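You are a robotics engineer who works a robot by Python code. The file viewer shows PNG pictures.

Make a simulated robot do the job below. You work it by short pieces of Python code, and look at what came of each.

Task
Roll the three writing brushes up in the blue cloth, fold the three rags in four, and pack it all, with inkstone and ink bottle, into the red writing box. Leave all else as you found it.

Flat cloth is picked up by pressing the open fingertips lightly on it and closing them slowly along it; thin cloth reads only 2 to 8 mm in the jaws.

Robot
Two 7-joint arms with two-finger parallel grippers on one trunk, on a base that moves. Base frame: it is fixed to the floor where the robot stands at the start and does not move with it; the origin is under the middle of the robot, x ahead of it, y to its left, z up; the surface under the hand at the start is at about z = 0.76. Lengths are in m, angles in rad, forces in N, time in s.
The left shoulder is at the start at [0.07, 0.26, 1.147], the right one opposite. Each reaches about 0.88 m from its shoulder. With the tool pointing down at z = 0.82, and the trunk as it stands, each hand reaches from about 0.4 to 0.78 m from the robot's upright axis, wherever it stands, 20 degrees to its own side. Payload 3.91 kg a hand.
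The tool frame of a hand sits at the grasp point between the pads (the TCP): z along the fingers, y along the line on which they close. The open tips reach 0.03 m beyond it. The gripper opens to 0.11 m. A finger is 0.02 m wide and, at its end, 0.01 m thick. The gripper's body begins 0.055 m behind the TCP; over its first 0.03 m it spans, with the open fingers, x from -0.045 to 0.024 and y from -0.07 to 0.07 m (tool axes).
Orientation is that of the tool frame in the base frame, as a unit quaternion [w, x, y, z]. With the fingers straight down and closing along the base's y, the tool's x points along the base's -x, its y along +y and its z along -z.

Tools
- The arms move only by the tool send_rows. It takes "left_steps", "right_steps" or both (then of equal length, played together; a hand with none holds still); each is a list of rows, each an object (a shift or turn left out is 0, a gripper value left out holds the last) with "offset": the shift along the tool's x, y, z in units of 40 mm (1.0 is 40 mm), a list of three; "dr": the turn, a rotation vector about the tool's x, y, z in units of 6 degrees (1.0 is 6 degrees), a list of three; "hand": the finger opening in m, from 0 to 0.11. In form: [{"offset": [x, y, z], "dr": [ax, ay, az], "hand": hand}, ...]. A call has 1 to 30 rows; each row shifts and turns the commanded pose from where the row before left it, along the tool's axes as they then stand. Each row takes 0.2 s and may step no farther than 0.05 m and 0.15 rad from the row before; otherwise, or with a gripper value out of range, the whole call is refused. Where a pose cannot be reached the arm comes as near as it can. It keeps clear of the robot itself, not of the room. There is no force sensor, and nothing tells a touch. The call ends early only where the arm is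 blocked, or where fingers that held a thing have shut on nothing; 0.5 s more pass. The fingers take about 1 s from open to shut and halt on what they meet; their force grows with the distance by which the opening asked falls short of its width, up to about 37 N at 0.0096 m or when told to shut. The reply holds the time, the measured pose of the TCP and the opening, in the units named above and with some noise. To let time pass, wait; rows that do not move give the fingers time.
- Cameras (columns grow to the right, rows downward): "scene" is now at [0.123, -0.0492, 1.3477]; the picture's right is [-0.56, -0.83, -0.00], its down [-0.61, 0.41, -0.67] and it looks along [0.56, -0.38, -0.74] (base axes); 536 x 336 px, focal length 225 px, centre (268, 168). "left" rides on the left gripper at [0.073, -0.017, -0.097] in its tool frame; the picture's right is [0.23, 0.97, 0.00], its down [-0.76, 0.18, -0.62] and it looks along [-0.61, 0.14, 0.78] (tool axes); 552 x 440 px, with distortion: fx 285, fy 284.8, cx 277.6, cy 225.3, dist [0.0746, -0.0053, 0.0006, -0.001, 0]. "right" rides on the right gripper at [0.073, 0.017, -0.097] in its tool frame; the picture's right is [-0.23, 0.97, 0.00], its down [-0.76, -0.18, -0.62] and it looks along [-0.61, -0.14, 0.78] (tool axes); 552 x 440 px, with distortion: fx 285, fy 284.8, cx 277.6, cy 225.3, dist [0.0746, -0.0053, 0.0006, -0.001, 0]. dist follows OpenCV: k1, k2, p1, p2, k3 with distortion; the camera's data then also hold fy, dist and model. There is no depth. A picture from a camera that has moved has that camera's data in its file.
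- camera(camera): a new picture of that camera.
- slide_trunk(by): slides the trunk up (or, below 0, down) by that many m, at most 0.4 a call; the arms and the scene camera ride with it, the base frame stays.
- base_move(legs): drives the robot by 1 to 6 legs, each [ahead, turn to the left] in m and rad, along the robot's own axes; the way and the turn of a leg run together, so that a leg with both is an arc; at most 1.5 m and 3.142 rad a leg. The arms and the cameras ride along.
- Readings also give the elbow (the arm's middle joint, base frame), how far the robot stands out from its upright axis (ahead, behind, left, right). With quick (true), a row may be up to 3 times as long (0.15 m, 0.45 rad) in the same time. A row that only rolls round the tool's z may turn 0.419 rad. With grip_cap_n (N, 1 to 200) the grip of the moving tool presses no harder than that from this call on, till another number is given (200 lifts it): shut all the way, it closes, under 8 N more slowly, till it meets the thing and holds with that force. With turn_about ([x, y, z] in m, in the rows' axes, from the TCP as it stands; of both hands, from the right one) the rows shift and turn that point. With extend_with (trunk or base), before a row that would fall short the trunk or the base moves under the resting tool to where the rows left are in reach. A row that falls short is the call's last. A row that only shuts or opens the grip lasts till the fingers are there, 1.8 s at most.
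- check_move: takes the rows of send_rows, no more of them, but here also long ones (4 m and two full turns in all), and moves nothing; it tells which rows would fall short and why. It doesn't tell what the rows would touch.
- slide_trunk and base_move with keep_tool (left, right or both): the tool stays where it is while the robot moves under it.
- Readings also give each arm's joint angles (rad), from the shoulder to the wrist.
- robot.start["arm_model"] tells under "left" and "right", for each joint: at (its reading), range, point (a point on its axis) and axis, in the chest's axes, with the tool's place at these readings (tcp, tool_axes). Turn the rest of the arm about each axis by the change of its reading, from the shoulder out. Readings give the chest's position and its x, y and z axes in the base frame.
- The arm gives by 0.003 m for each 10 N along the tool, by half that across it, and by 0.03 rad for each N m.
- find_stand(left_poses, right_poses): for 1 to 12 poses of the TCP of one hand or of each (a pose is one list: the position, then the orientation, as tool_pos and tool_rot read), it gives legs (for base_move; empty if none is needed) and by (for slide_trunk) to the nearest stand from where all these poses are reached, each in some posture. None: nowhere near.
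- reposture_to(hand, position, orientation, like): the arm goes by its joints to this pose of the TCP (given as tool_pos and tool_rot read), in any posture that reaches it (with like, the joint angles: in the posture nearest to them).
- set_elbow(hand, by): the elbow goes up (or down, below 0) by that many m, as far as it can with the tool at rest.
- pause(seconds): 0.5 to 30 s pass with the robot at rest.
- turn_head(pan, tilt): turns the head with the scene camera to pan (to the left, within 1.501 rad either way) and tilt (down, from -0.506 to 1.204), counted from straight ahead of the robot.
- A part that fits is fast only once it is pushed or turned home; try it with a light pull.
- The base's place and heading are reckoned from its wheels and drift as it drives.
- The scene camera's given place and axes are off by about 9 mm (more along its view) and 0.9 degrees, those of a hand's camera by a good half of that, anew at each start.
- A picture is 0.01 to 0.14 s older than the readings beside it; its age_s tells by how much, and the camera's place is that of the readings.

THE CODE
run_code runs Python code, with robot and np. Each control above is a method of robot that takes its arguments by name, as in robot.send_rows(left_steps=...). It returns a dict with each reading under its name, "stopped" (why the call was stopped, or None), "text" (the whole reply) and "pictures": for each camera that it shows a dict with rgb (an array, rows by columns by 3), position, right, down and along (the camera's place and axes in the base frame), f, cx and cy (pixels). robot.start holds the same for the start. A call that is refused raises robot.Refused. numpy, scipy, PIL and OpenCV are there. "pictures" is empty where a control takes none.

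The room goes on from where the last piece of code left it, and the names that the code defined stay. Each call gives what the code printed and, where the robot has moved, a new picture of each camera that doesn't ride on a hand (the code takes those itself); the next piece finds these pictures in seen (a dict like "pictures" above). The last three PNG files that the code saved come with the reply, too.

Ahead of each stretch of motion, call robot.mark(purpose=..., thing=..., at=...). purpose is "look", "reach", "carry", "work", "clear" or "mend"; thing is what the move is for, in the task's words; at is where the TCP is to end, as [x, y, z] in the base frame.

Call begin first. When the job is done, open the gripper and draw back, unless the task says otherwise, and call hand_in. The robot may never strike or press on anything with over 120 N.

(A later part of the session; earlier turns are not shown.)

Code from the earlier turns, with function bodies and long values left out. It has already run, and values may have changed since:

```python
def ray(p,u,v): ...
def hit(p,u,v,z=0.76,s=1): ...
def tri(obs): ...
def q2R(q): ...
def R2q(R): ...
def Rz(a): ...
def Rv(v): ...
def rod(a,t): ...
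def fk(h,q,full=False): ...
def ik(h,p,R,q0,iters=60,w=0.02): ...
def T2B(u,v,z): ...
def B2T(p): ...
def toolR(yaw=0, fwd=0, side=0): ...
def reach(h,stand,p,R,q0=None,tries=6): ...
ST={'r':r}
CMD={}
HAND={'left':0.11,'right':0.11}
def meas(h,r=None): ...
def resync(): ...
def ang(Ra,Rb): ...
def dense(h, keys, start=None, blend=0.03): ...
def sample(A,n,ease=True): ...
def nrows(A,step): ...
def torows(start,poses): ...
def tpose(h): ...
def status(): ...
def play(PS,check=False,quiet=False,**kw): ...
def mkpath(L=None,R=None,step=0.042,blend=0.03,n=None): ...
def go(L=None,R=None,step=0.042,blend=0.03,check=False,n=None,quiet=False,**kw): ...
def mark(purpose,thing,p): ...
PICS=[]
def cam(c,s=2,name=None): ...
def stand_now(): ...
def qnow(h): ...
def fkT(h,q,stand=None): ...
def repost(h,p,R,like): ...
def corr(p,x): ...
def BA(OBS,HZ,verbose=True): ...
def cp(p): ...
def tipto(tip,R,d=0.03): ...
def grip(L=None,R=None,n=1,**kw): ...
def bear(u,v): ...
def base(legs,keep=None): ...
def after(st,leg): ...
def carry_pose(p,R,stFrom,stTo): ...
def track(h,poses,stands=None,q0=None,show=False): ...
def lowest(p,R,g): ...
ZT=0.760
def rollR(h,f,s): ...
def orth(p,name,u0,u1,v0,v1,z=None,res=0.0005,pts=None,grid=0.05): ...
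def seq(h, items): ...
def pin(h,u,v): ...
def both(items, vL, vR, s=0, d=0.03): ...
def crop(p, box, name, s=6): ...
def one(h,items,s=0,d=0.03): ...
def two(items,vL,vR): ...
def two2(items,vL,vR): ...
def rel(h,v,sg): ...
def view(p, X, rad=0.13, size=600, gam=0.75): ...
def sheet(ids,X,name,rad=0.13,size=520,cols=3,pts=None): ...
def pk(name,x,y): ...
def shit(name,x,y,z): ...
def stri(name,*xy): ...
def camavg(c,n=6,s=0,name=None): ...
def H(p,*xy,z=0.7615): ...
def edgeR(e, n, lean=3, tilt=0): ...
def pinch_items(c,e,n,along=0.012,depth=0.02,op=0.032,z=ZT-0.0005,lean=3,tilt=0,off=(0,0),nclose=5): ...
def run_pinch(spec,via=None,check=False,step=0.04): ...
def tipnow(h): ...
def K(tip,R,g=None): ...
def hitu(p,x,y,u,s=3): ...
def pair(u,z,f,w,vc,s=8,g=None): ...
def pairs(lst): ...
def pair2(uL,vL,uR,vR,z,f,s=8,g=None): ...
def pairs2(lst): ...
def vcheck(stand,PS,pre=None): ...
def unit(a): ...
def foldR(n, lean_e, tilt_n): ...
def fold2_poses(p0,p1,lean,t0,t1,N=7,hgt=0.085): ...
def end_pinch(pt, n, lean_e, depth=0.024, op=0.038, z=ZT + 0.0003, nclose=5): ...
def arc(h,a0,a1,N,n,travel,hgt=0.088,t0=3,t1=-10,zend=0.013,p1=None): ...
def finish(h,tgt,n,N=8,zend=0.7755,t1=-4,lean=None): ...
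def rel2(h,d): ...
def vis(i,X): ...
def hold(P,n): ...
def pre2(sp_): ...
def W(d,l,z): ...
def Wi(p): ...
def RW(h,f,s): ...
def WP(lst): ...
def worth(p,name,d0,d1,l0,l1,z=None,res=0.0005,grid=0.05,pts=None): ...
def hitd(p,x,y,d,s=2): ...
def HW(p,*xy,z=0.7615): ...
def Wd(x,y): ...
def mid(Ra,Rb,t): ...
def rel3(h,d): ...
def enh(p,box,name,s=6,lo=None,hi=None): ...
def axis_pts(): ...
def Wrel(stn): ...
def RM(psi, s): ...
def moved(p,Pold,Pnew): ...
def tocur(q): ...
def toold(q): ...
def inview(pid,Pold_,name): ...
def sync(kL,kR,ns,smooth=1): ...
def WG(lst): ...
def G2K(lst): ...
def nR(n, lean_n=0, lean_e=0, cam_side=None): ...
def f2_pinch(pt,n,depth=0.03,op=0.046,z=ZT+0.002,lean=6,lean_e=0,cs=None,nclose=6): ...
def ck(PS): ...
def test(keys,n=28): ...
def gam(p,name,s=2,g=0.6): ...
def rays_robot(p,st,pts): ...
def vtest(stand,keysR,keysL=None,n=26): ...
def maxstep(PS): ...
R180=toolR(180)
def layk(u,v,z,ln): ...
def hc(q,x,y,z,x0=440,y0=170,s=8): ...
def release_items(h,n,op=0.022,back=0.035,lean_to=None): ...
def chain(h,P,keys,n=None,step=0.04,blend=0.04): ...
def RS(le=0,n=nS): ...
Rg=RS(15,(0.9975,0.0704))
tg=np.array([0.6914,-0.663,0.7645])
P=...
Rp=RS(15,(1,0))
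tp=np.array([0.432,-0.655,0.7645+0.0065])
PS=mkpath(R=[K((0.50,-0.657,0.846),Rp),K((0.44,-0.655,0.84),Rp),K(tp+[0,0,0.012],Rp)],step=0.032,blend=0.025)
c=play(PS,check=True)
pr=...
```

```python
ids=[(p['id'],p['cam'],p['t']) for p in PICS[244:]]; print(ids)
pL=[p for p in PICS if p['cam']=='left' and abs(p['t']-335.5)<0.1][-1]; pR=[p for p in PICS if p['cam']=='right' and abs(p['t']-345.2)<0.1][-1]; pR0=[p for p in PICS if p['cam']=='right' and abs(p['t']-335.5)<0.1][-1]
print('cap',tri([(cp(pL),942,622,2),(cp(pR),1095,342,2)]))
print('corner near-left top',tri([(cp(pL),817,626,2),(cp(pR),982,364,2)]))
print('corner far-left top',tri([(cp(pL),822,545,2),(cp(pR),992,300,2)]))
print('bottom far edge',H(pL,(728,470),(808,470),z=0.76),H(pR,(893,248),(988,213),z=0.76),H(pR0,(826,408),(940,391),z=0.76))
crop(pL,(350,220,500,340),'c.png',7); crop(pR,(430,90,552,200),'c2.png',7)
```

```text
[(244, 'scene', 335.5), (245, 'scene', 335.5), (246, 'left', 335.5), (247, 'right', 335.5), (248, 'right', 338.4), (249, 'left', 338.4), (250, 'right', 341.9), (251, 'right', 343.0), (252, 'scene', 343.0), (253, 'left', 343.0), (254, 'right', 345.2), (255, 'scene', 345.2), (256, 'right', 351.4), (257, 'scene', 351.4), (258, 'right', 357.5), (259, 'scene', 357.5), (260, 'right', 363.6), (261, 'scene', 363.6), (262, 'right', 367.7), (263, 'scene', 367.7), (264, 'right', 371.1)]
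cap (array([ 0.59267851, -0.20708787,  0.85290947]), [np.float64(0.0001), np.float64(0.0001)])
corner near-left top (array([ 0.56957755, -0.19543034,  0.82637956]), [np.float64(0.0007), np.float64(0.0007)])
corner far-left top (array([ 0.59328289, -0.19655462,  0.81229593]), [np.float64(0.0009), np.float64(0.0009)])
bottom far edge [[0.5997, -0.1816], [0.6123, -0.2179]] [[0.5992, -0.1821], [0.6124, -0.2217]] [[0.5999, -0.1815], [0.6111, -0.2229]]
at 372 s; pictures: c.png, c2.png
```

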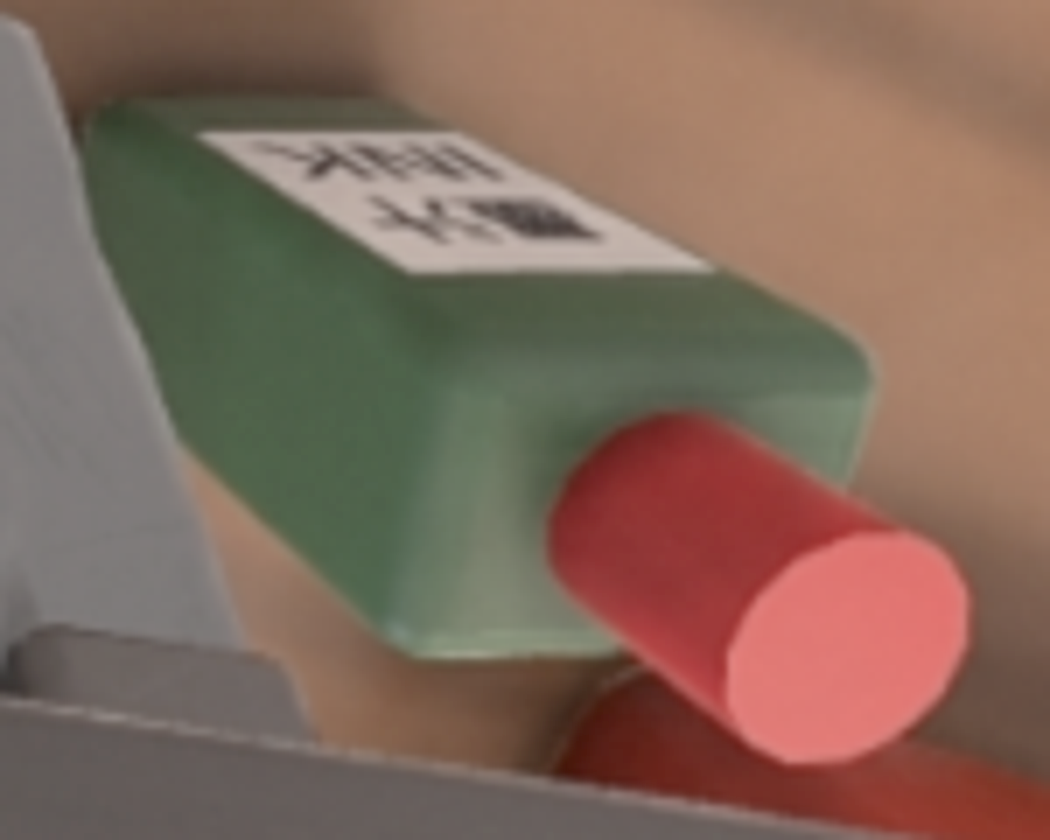

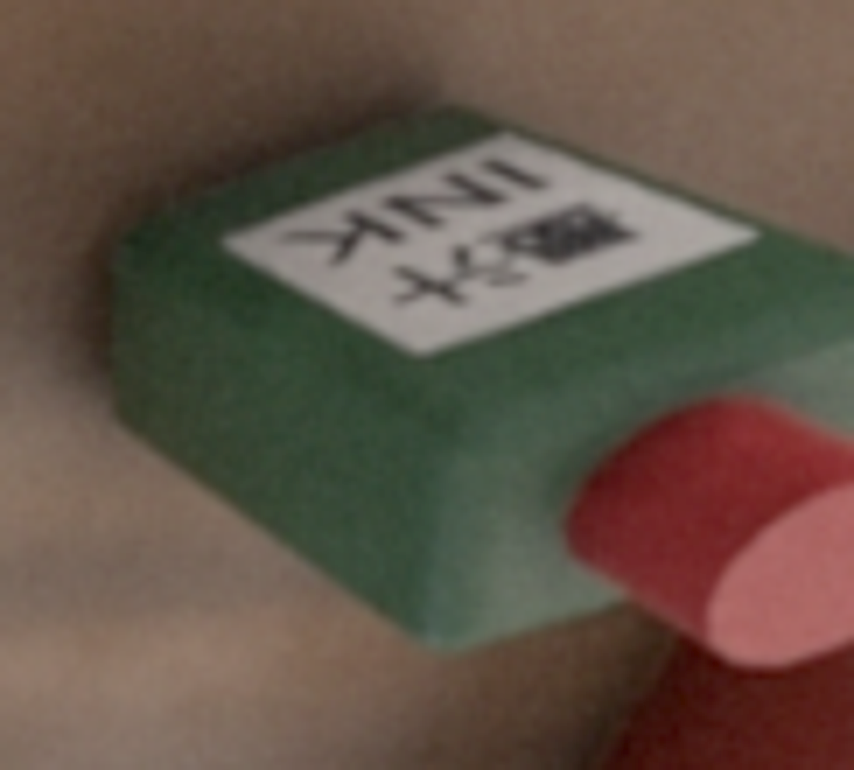

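```python
nB=(0.31,-0.95); RB=nR(nB); cB=np.array([0.5925,-0.207])
t1=tp+[0,0,-0.005]
P0=[K(t1,Rp,0.055),K(t1,Rp,0.075),K(t1,Rp,0.085),K(t1,Rp,0.094),K(t1,Rp,0.094)]
keys=[K(t1+[0.003,0.003,0.06],Rp,0.094),K((0.47,-0.58,0.865),toolR(115),0.088),K((0.56,-0.36,0.885),toolR(172),0.08),K((*cB,0.878),RB,0.075)]
P=chain('right',P0,keys,step=0.045); c=play({'right':P},check=True); maxstep({'right':P})
k2=[K((*cB,0.795),RB),K((*cB,0.87),RB),K((0.56,-0.45,0.875),toolR(190)),K((0.508,-0.68,0.865),R180),K((0.508,-0.68,0.80),R180)]
print(ck({'right':P[4:-1:3]+chain('right',P[-1:],k2,n=18)})[:200])
if 'every row' in c['text']:
    mark('clear','inkstone',P0[-1][0]); play({'right':P0})
    mark('reach','ink bottle',(*cB,0.825)); play({'right':P[len(P0):]})
    pr=camavg('right',4,2,'right.png'); ps=camavg('scene',4); crop(ps,(370,190,536,320),'c.png',6)
```

```text
22 rows: every row is in reach
right 0.0423 0.137
every row is in reach
left [0.482  0.2675 0.9903] err [-0.6 -0.6  0.8] ang 0.002 gap 0.0455 q [1.894, 0.539, -2.07, 2.147, -1.241, 0.117, 0.595] elb [0.43 0.45 1.35]
right [ 0.4338 -0.6481  0.7966] err [ 1.8 -0.9  1.6] ang 0.009 gap 0.0944 q [1.325, 1.485, -2.129, 1.705, -0.859, -0.363, 0.314] elb [ 0.29 -0.64  1.23]
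t 373.1 stopped None
left [0.482  0.2672 0.9904] err [-0.5 -0.9  0.9] ang 0.002 gap 0.0455 q [1.894, 0.539, -2.07, 2.147, -1.241, 0.119, 0.595] elb [0.43 0.45 1.35]
right [ 0.5928 -0.2074  0.9097] err [ 0.3 -0.4  1.7] ang 0.009 gap 0.0756 q [1.606, 0.585, -1.936, 1.885, -1.23, -0.07, -0.485] elb [ 0.54 -0.42  1.26]
t 377.2 stopped None
at 377 s; pictures: scene, right.png, c.png
```

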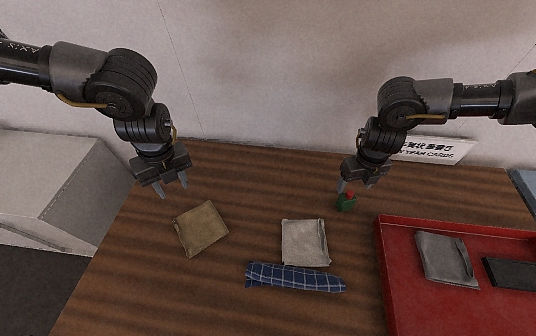

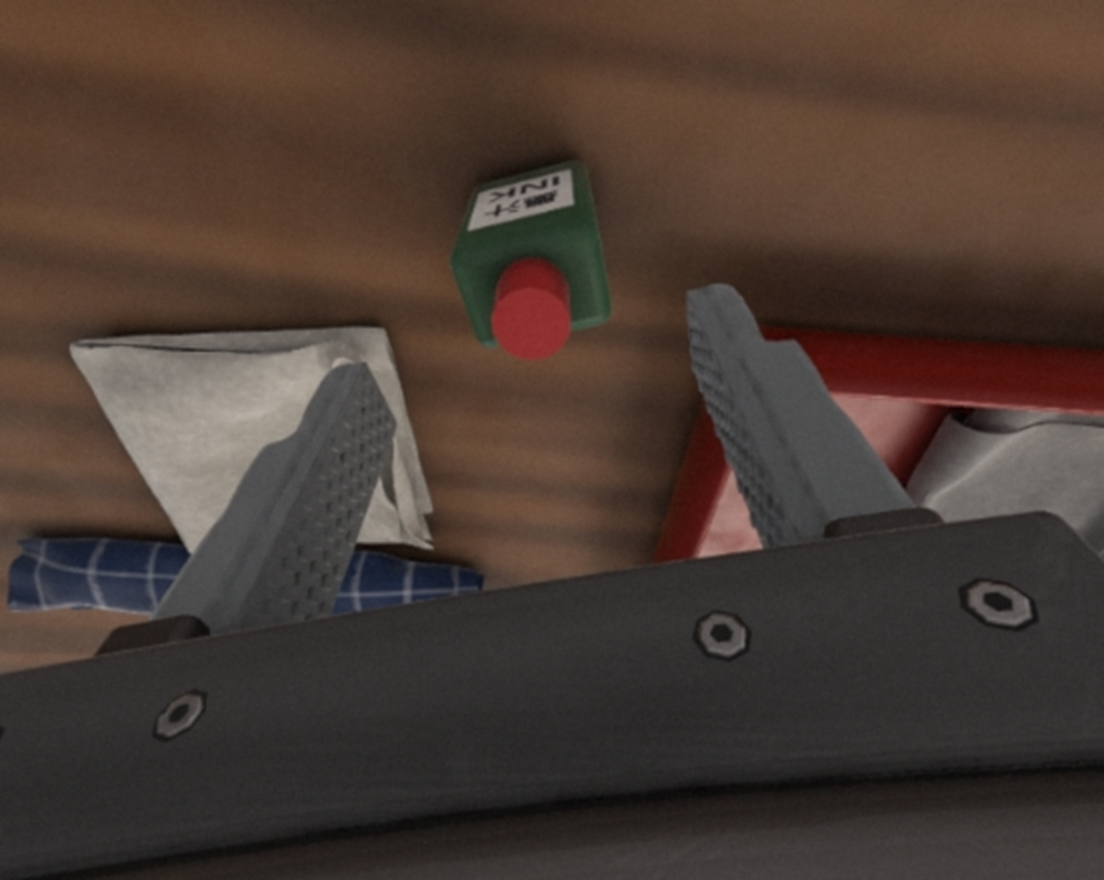

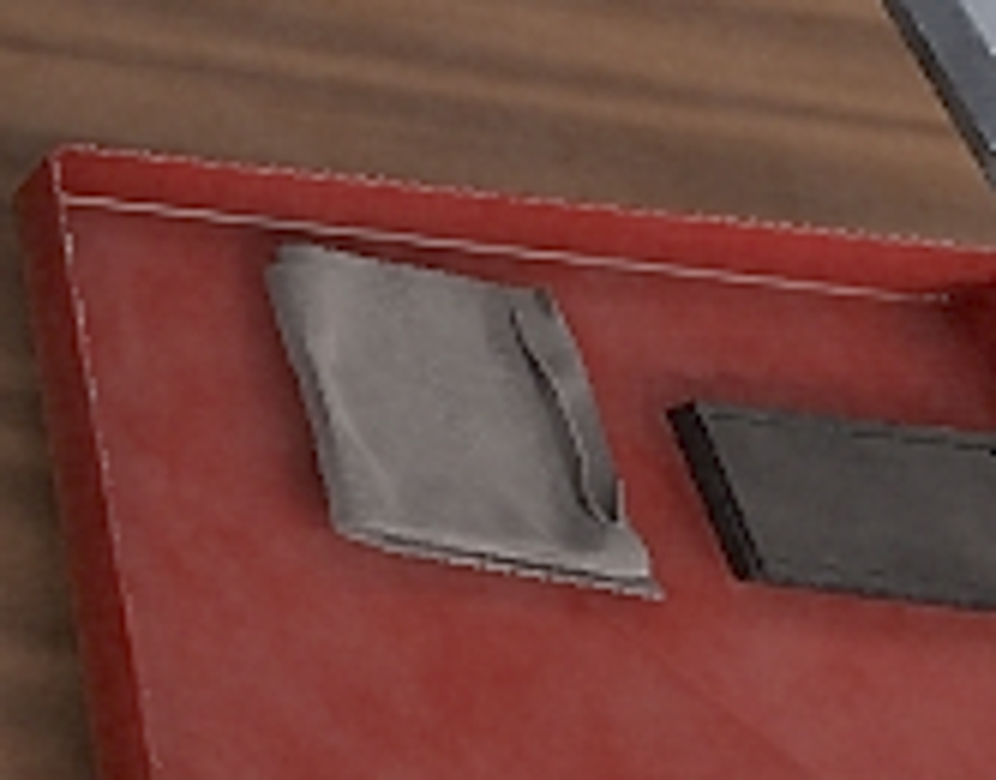

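```python
cb=H(pr,(531,324),z=0.853)[0]; print(cb, H(pr,(468,232),(575,205),z=0.812),H(pr,(478,184),(580,160),z=0.762))
cB=np.array(cb); tb=np.array([*cB,0.795])
P=seq('right',[(*K(tb+[0,0,0.05],RB)[:2],0.072,1),(*K(tb+[0,0,0.015],RB)[:2],0.068,1),(*K(tb,RB)[:2],0.064,1),(None,None,0.048,2),(None,None,0.034,2)])
c=play({'right':P},check=True); maxstep({'right':P})
if 'every row' in c['text'] and np.linalg.norm(cB-[0.5925,-0.207])<0.006:
    mark('reach','ink bottle',P[-1][0]); play({'right':P})
    pr=camavg('right',2,2,'right.png')
```

```text
[0.5912, -0.2082] [[0.6004, -0.1863], [0.6117, -0.2194]] [[0.6015, -0.1845], [0.6134, -0.2225]]
7 rows: every row is in reach
right 0.035 0.0
left [0.4821 0.2675 0.9903] err [-0.4 -0.6  0.8] ang 0.002 gap 0.0455 q [1.894, 0.539, -2.07, 2.147, -1.241, 0.119, 0.595] elb [0.43 0.45 1.35]
right [ 0.5914 -0.2081  0.8267] err [0.2 0.1 1.7] ang 0.007 gap 0.0455 q [1.436, 0.553, -1.976, 1.745, -1.117, -0.188, -0.597] elb [ 0.54 -0.41  1.2 ]
t 379.3 stopped None
at 379 s; pictures: scene, right.png
```

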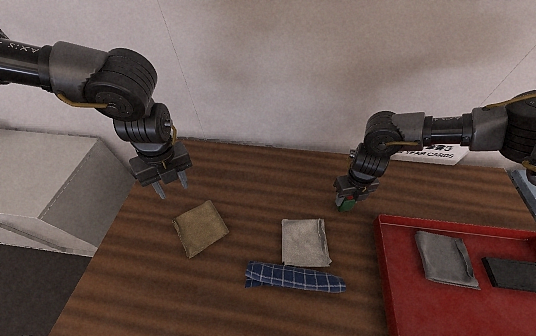

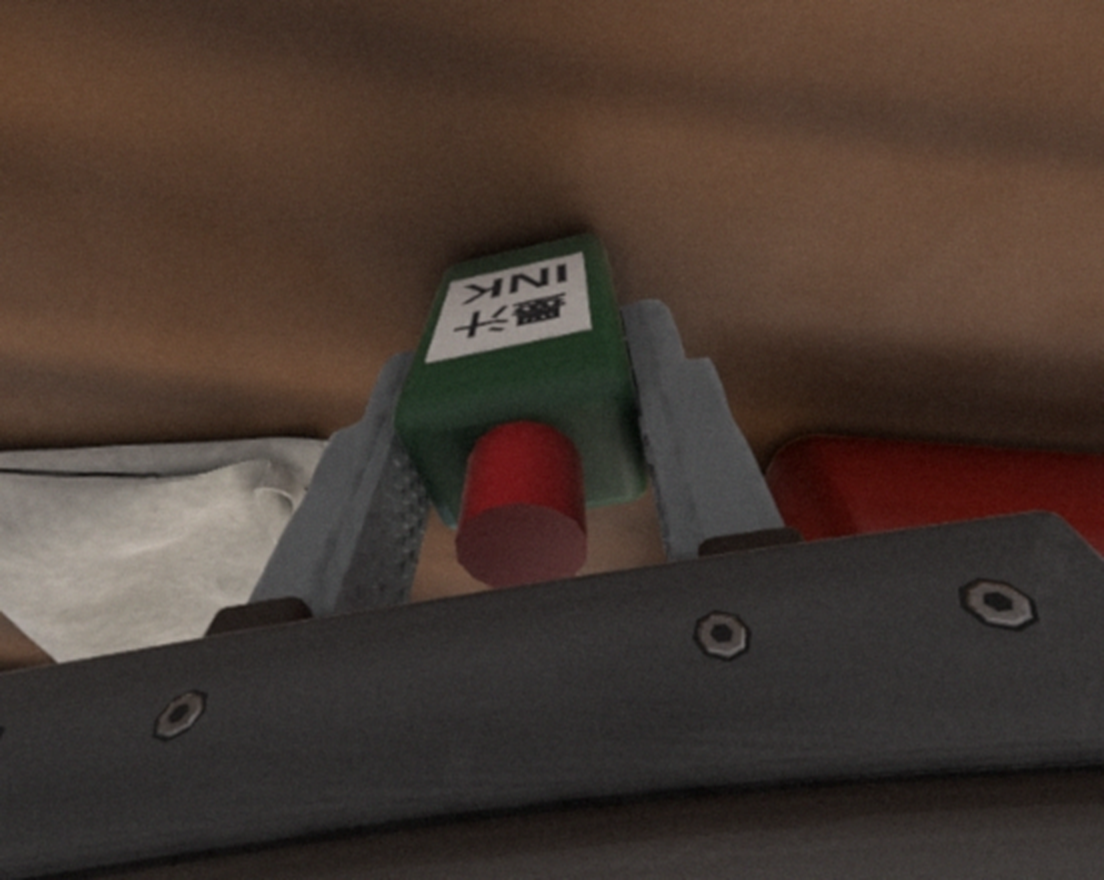

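```python
tq=np.array([0.506,-0.665,0.7985])
PS=mkpath(R=[K(tb+[0,-0.01,0.072],RB),K((0.56,-0.38,0.878),toolR(190)),K((0.508,-0.62,0.868),R180),K((0.506,-0.665,0.85),R180),K(tq+[0,0,0.012],R180)],step=0.04,blend=0.03)
PS['right']+=[K(tq+[0,0,0.004],R180,0.034),K(tq,R180,0.034)]
c=play(PS,check=True); maxstep(PS)
print(np.round([p[0] for p in PS['right']],3)[:6])
if 'every row' in c['text']:
    mark('carry','ink bottle',PS['right'][-1][0]); play(PS); pr=camavg('right',3,2,'right.png')
```

```text
18 rows: every row is in reach
right 0.0381 0.032
[[ 0.591 -0.211  0.847]
 [ 0.591 -0.219  0.882]
 [ 0.586 -0.243  0.898]
 [ 0.579 -0.28   0.901]
 [ 0.572 -0.317  0.904]
 [ 0.565 -0.354  0.906]]
left [0.482  0.2674 0.9904] err [-0.6 -0.7  0.9] ang 0.002 gap 0.0455 q [1.897, 0.541, -2.068, 2.149, -1.243, 0.12, 0.597] elb [0.43 0.45 1.35]
right [ 0.508  -0.6652  0.8304] err [ 2.  -0.2  1.9] ang 0.004 gap 0.0455 q [1.515, 1.408, -2.168, 1.37, -0.93, 0.115, -1.447] elb [ 0.32 -0.63  1.23]
t 383.4 stopped None
at 383 s; pictures: scene, right.png
```

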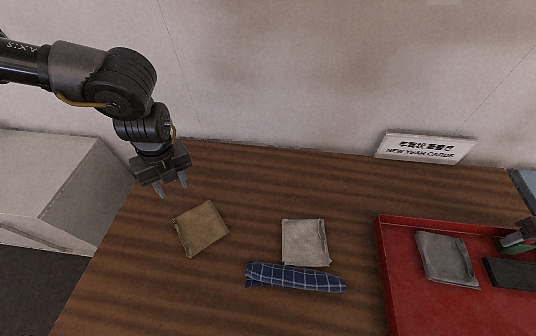

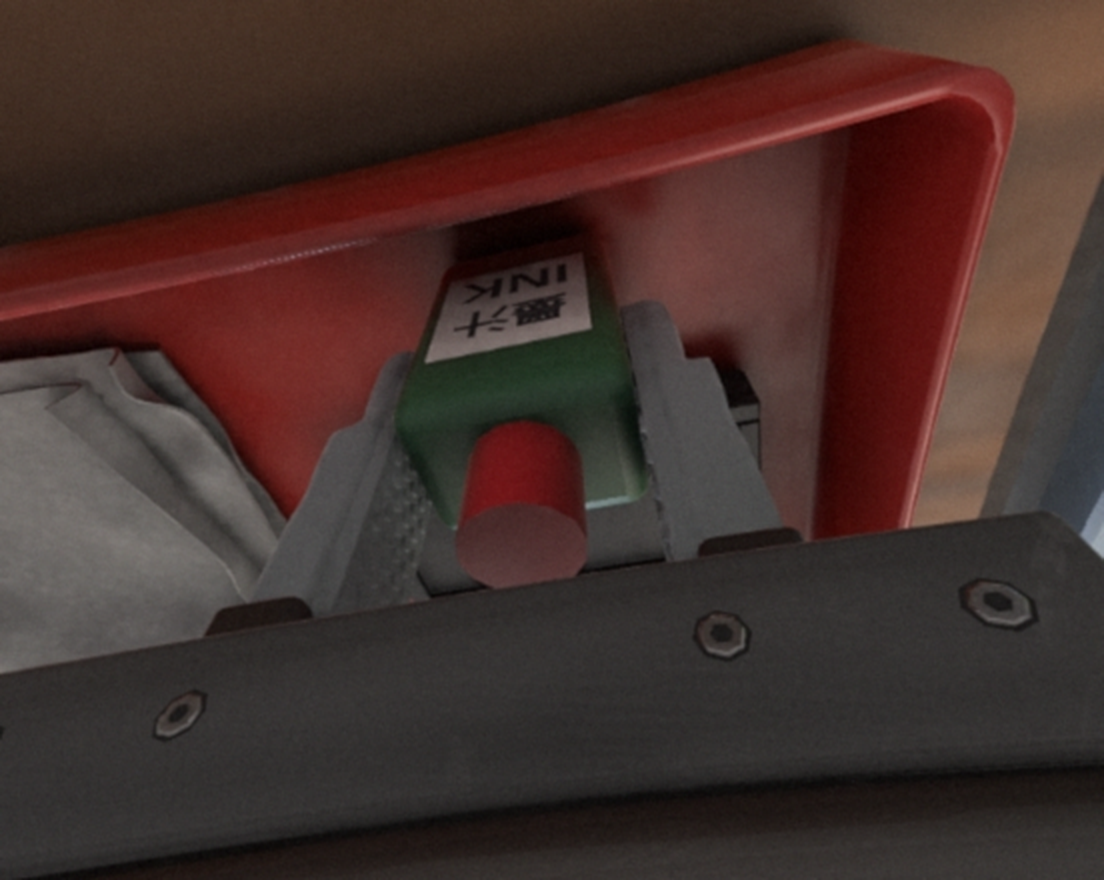

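```python
pT=PICS[249]; pW=[p for p in PICS if p['cam']=='right' and abs(p['t']-377.2)<0.1][-1]
for z in(0.765,0.772): print(z,'tan',H(pT,(829,195),(718,420),(425,88),z=z),'white',H(pW,(70,347),(188,548),z=z))
print('table edge',H(PICS[206],(272,357),(520,272),(790,176),(1040,80),z=0.76))
orth(ps,'o2.png',0.28,0.62,-0.25,0.40,z=0.767,res=0.0006,grid=0.05)
```

```text
0.765 tan [[0.5611, 0.2472], [0.4959, 0.1844], [0.4697, 0.3424]] white [[0.5144, -0.0078], [0.3816, -0.0168]]
0.772 tan [[0.5602, 0.2499], [0.4972, 0.1892], [0.4718, 0.3418]] white [[0.5189, -0.0137], [0.3901, -0.0225]]
table edge [[0.1477, 0.5177], [0.1461, 0.1325], [0.1392, -0.1435], [0.1397, -0.3136]]
at 383 s; pictures: o2.png
```

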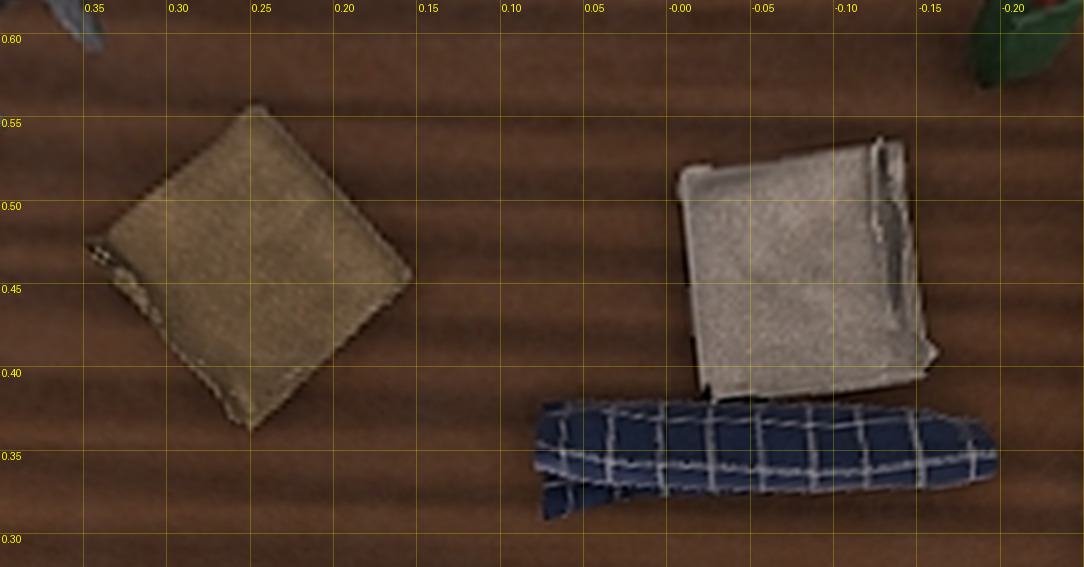

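```python
nW=(0.09,-0.996); nT=(-0.695,0.72)
specW=f2_pinch((0.452,-0.015),nW,depth=0.031); specT=f2_pinch((0.508,0.199),nT,depth=0.031)
t1=tq+[0,0,-0.001]
P0=[K(t1,R180,0.034),K(t1,R180,0.046),K(t1,R180,0.056),K(t1,R180,0.068),K(t1,R180,0.07),K(t1+[0,0,0.02],R180,0.07),K(t1+[0,0,0.05],R180,0.07)]
keys=[K((0.506,-0.66,0.885),R180,0.07),K((0.51,-0.40,0.875),R180,0.06),K((0.47,-0.12,0.84),nR(nW,4),0.05),specW[0]]
P=chain('right',P0,keys,step=0.045,blend=0.025); n=len(P)-len(P0)
PL=[(CMD['left'][0],CMD['left'][1],HAND['left'])]*(n-9)+sample(dense('left',[specT[0]]),9)
PS={'left':[PL[0]]*len(P0)+PL,'right':P}
c=play(PS,check=True); maxstep(PS); print(np.round([p[0] for p in P[6:11]],3))
if 'every row' in c['text']:
    mark('clear','ink bottle',P0[-1][0]); play({'right':P0})
    mark('reach','white rag and tan rag',specW[1][2][0]); play({'left':PL,'right':P[len(P0):]})
    pr=camavg('right',3); pl=camavg('left',3); ps=camavg('scene',4); crop(ps,(370,190,536,320),'c.png',6)
    orth(pr,'o1.png',0.34,0.56,-0.17,0.07,z=0.768,res=0.0003,grid=0.02); orth(pl,'o2.png',0.38,0.60,0.10,0.34,z=0.768,res=0.0003,grid=0.02)
```

```text
24 rows: every row is in reach
left 0.0213 0.003
right 0.0431 0.017
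[[ 0.506 -0.665  0.878]
 [ 0.506 -0.66   0.901]
 [ 0.506 -0.629  0.914]
 [ 0.507 -0.586  0.912]
 [ 0.508 -0.543  0.911]]
left [0.4823 0.2672 0.9902] err [-0.3 -0.9  0.7] ang 0.002 gap 0.0455 q [1.897, 0.541, -2.068, 2.149, -1.243, 0.12, 0.597] elb [0.43 0.45 1.35]
right [ 0.5081 -0.6657  0.8786] err [ 2.1 -0.7  1.1] ang 0.004 gap 0.0683 q [1.639, 1.478, -2.086, 1.429, -1.129, 0.07, -1.484] elb [ 0.3  -0.64  1.24]
t 385.7 stopped None
left [0.5043 0.2019 0.8332] err [-0.3 -0.6  1.4] ang 0.007 gap 0.0455 q [1.532, 0.311, -2.135, 1.812, -1.105, -0.115, 0.557] elb [0.48 0.37 1.22]
right [ 0.4525 -0.021   0.8337] err [ 0.  -1.2  1.9] ang 0.009 gap 0.0462 q [1.461, -0.066, -2.056, 1.857, -1.234, -0.194, 0.377] elb [ 0.55 -0.18  1.2 ]
t 390.3 stopped None
at 390 s; pictures: scene, c.png, o1.png, o2.png
```

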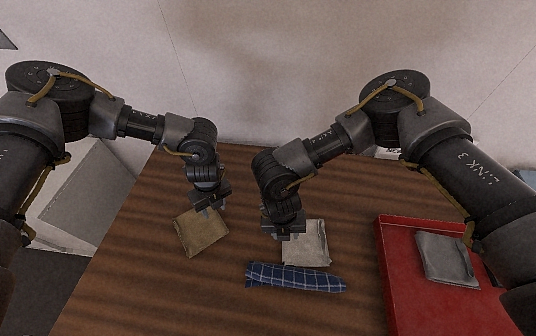

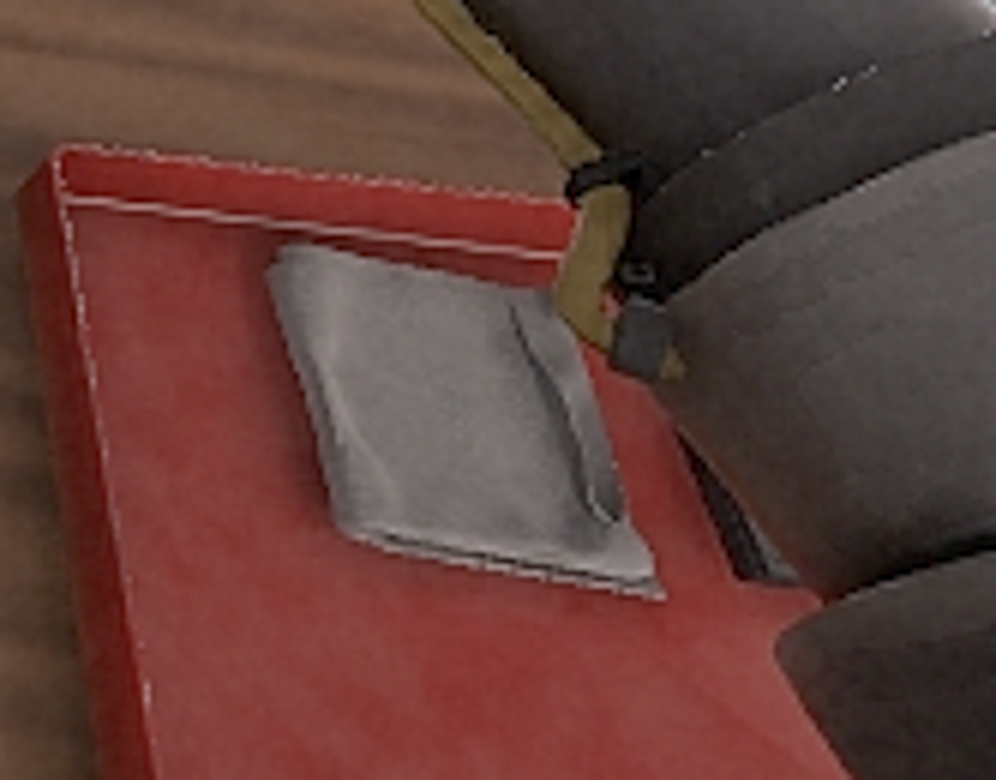

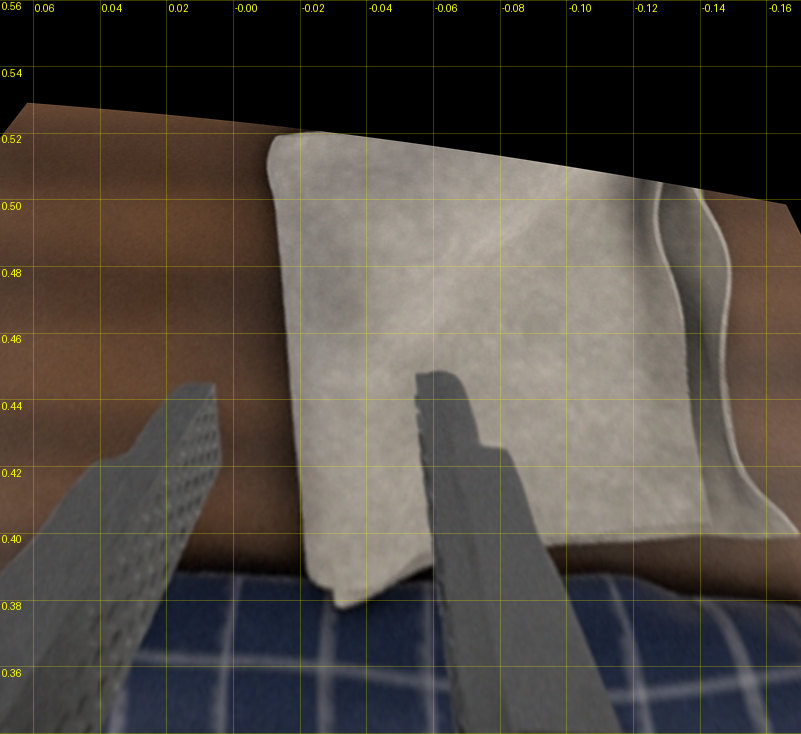

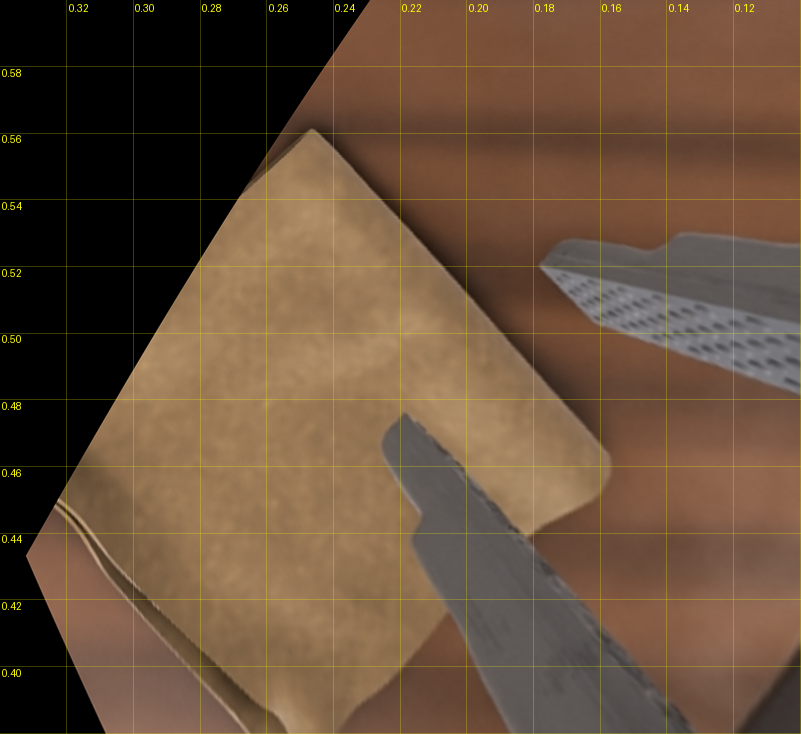

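```python
s0=stand_now(); print(s0)
def lay_keys(endpt,n,cs,lean0=0,lean1=36,L=0.136,zf=0.763):
    n3=unit([n[0],n[1],0]); e=np.array([endpt[0],endpt[1],zf])
    return [K(e+n3*d*L/0.136+[0,0,z],nR(n,l,0,cs)) for d,z,l in((0.136,0.147,lean0),(0.127,0.127,lean0+3),(0.099,0.103,max(12,lean0+5)),(0.054,0.056,max(26,lean0+6)),(0.016,0.022,lean1-2),(0,0.015,lean1))]
def vt2(stand,kL,kR,n=28):
    def conv(keys): return [(*carry_pose(k[0],k[1],stand,s0),None) for k in keys]
    PS={}
    for h,k in(('left',kL),('right',kR)): PS[h]=sample(dense(h,conv(k)),n)
    return ck(PS)[:200]
for legs in([[-0.045,-1.15]],[[-0.04,-1.22]]):
    st=s0
    for l in legs: st=after(st,l)
    print(legs,np.round(st,3))
    Lwait=K((0.42,-0.36,0.98),nR((-1,0),0,0,(0,1)))
    Lcar=carry_pose(*K((0.5,0.2,0.98),nR((-1,0.2),0,0,(0,1)))[:2],s0,st)
    for l0 in(0,15,22):
        kR=[K((0.29,-0.55,0.97),nR((0,-1),l0))]+lay_keys((0.293,-0.60),(0,-1),(1,0),l0)
        print(' white -v',l0,vt2(st,[Lcar],kR))
    Rpark=K((0.15,-0.62,0.92),toolR(140))
    for l0 in(0,15):
        kL=[Lcar,K((0.33,-0.45,0.97),nR((-1,0),l0,0,(0,1)))]+lay_keys((0.352,-0.49),(-1,0),(0,1),l0,L=0.125)
        print(' tan -u',l0,vt2(st,kL,[Rpark]))
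        kL=[Lcar,K((0.33,-0.45,0.97),nR((-0.5,-1),l0,0,(-1,0)))]+lay_keys((0.293,-0.435),(0,-1),(-1,0),l0,L=0.125)
        print(' tan -v',l0,vt2(st,kL,[Rpark]))
```

```text
(np.float64(0.08601961684082673), np.float64(-0.028009918217612766), np.float64(7.070068009167786), np.float64(1.2549999999999997))
[[-0.045, -1.15]] [ 4.800e-02 -9.000e-03 -5.882e+01  1.255e+00]
 white -v 0 right hand would fall short: row 18, 19 (row 18: joint 3 at its end (1 is at the shoulder); short by 0.02 m and 0.0 rad; another posture of the arm reaches the last pose; with extend_with the robot lo
 white -v 15 every row is in reach
 white -v 22 every row is in reach
 tan -u 0 every row is in reach
 tan -v 0 left hand would fall short: row 17, 18, 19, 20, 21, 22, 23, 24, 25, 26, 27, 28 (row 17: joint 5, 7 at its end (1 is at the shoulder); short by 0.011 m and 0.157 rad; the last pose is in reach with the
 tan -u 15 every row is in reach
 tan -v 15 left hand would fall short: row 17, 18, 19, 20, 21, 22, 23, 24, 25, 26, 27, 28 (row 17: joint 5, 7 at its end (1 is at the shoulder); short by 0.005 m and 0.087 rad; the last pose is in reach with the
[[-0.04, -1.22]] [ 5.3000e-02 -1.0000e-02 -6.2831e+01  1.2550e+00]
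 white -v 0 right hand would fall short: row 17, 18, 19, 20 (row 17: joint 3 at its end (1 is at the shoulder); short by 0.005 m and 0.0 rad; another posture of the arm reaches the last pose; with extend_with the
 white -v 15 every row is in reach
 white -v 22 every row is in reach
 tan -u 0 every row is in reach
 tan -v 0 left hand would fall short: row 16, 17, 18, 19, 20, 21, 22, 23, 24, 25, 26, 27, 28 (row 16: joint 5, 7 at its end (1 is at the shoulder); short by 0.003 m and 0.07 rad; another posture of the arm reac
 tan -u 15 every row is in reach
 tan -v 15 left hand would fall short: row 17, 18, 19, 20, 21, 22, 23, 24, 25, 26, 27, 28 (row 17: joint 5, 7 at its end (1 is at the shoulder); short by 0.007 m and 0.122 rad; another posture of the arm reaches
at 390 s; pictures: scene
```

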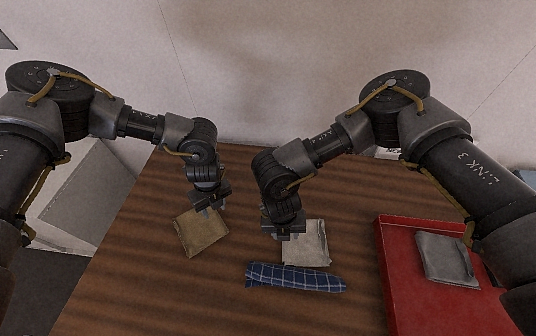

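```python
nW=(0.085,-0.996); nT=(-0.68,0.735)
specW=f2_pinch((0.454,-0.0165),nW,depth=0.031,z=ZT+0.0005); specT=f2_pinch((0.509,0.1985),nT,depth=0.031,z=ZT+0.0007)
PS={'left':seq('left',specT[1]),'right':seq('right',specW[1])}; maxstep(PS)
mark('reach','white rag and tan rag',specW[1][3][0]); play(PS)
gl,gr=ST['r']['left_finger_gap'],ST['r']['right_finger_gap']
if gl>0.0015 and gr>0.0015:
    mark('carry','white rag and tan rag',(0.293,-0.582,0.80))
    go(L=[K(tipnow('left')+unit([*nT,0])*0.012+[0,0,0.045],nR(nT,4))],R=[K(tipnow('right')+unit([*nW,0])*0.012+[0.004,0,0.045],nR(nW,4))],n=3)
pr=camavg('right',3,2,'right.png'); pl=camavg('left',3,2,'left.png'); ps=camavg('scene',4); crop(ps,(160,180,360,300),'c.png',5)
```

```text
left 0.0273 0.021
right 0.0276 0.005
left [0.4929 0.2145 0.7933] err [-0.6 -0.8  2.8] ang 0.01 gap 0.003 q [1.463, 0.323, -2.19, 1.77, -1.035, -0.178, 0.487] elb [0.47 0.38 1.2 ]
right [ 0.4556 -0.0409  0.7953] err [-0.3 -1.6  5. ] ang 0.006 gap 0.0036 q [1.388, -0.028, -2.115, 1.81, -1.189, -0.272, 0.307] elb [ 0.55 -0.2   1.17]
t 393.5 stopped None
left [0.4843 0.2247 0.8366] err [-0.4 -0.2  1. ] ang 0.009 gap 0.003 q [1.545, 0.4, -2.159, 1.927, -1.07, -0.188, 0.543] elb [0.46 0.41 1.23]
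right [ 0.461  -0.054   0.8379] err [-0.1 -1.7  2.5] ang 0.005 gap 0.0033 q [1.478, 0.044, -2.072, 1.951, -1.196, -0.243, 0.351] elb [ 0.56 -0.22  1.21]
t 394.6 stopped None
at 395 s; pictures: scene, right.png, left.png, c.png
```

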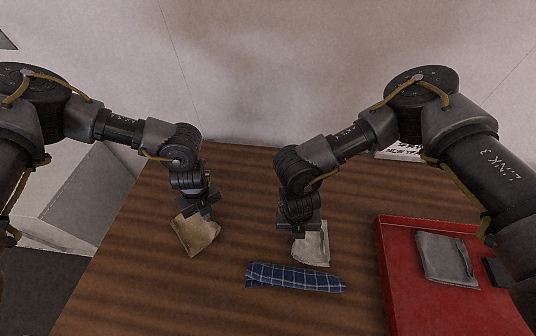

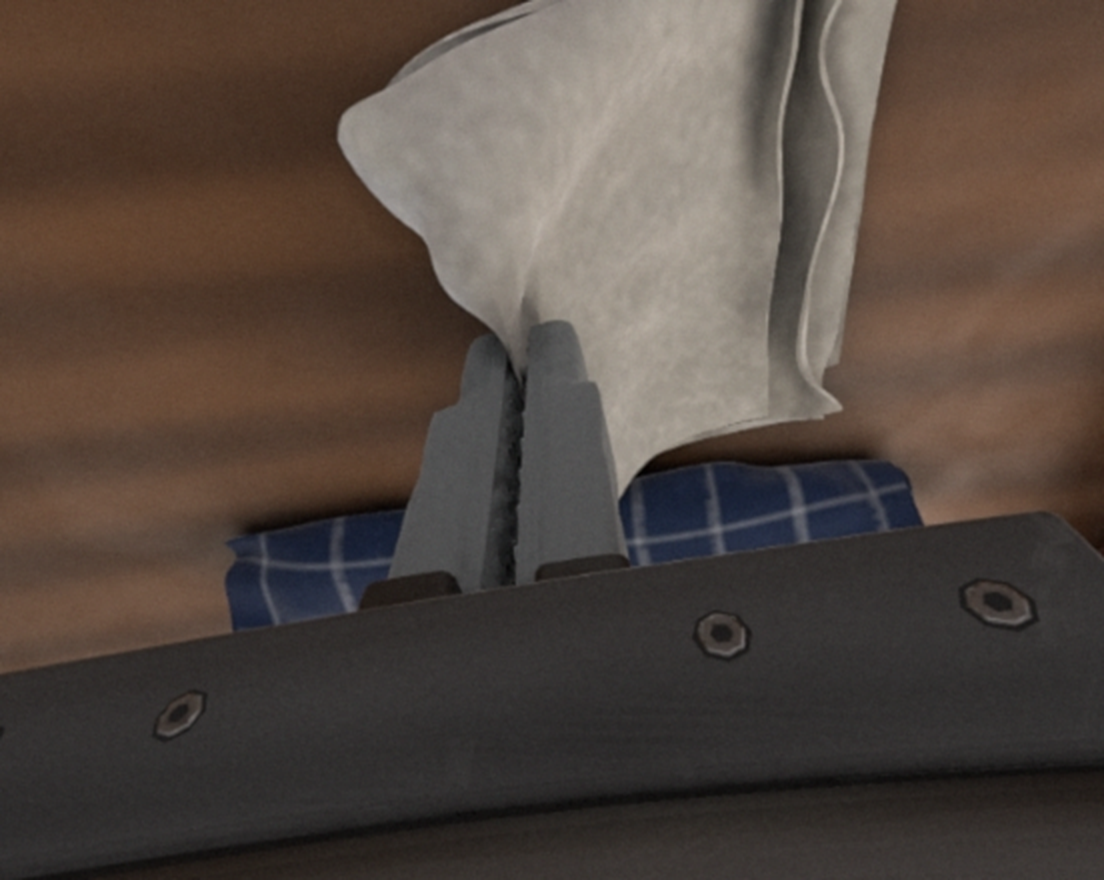

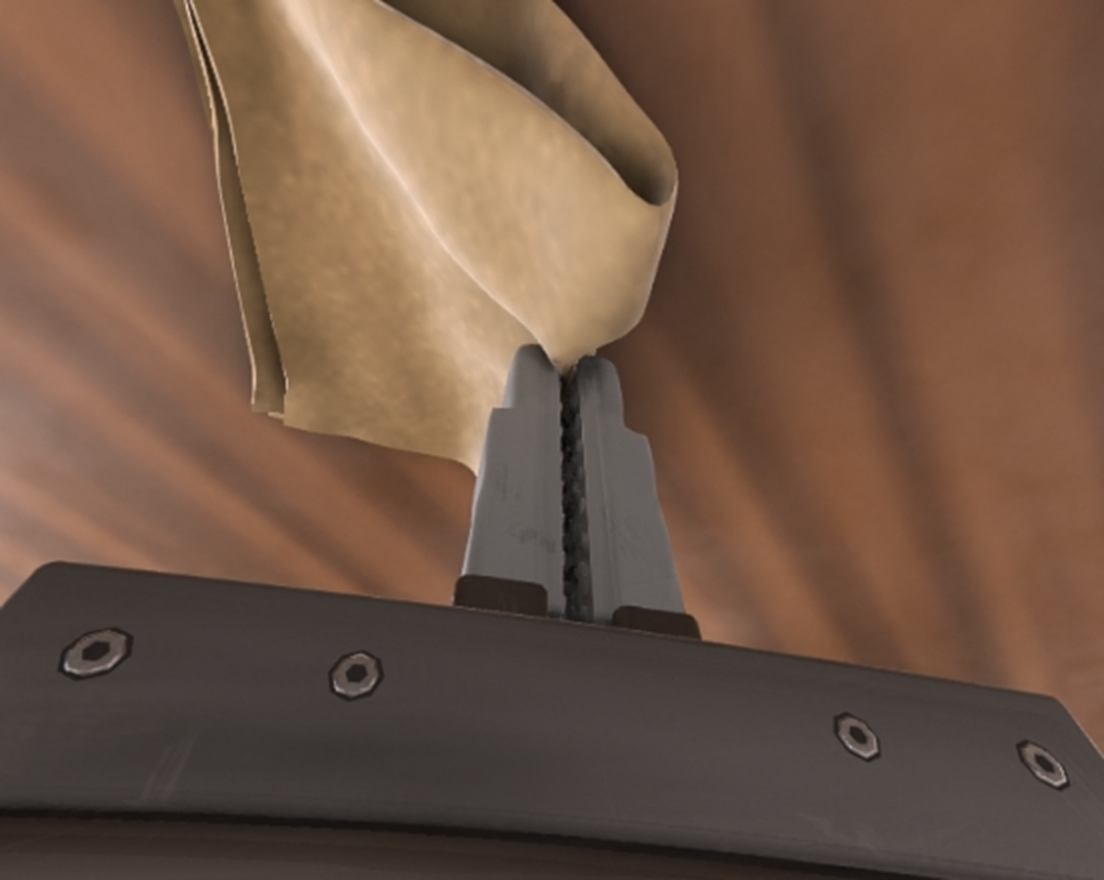

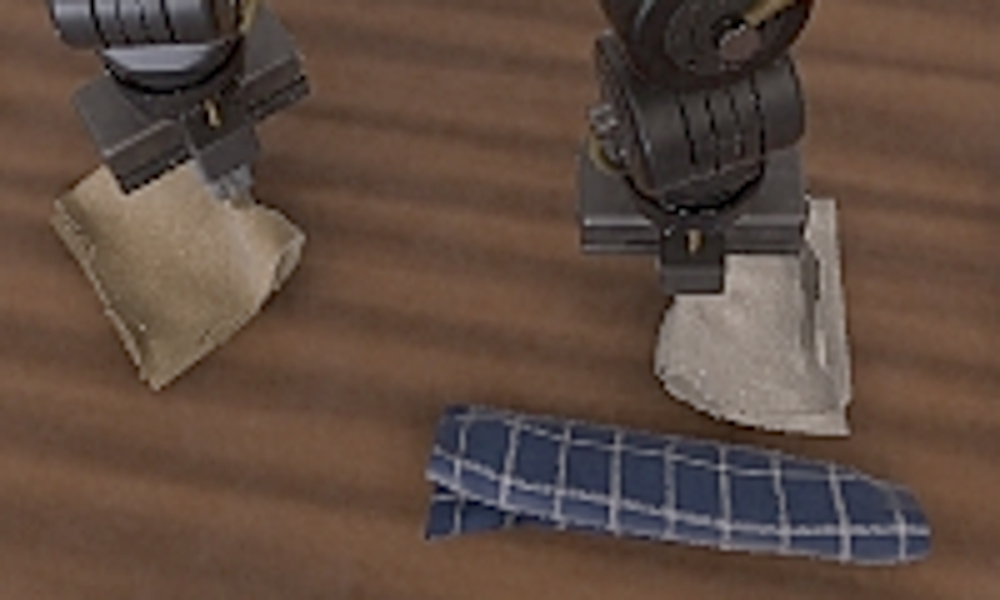

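```python
pl=camavg('left',6); crop(pl,(170,0,360,190),'c.png',5); crop(PICS[249],(180,30,430,260),'c2.png',4); crop(ps,(165,205,230,262),'c3.png',14)
```

```text
at 398 s; pictures: c.png, c2.png, c3.png
```

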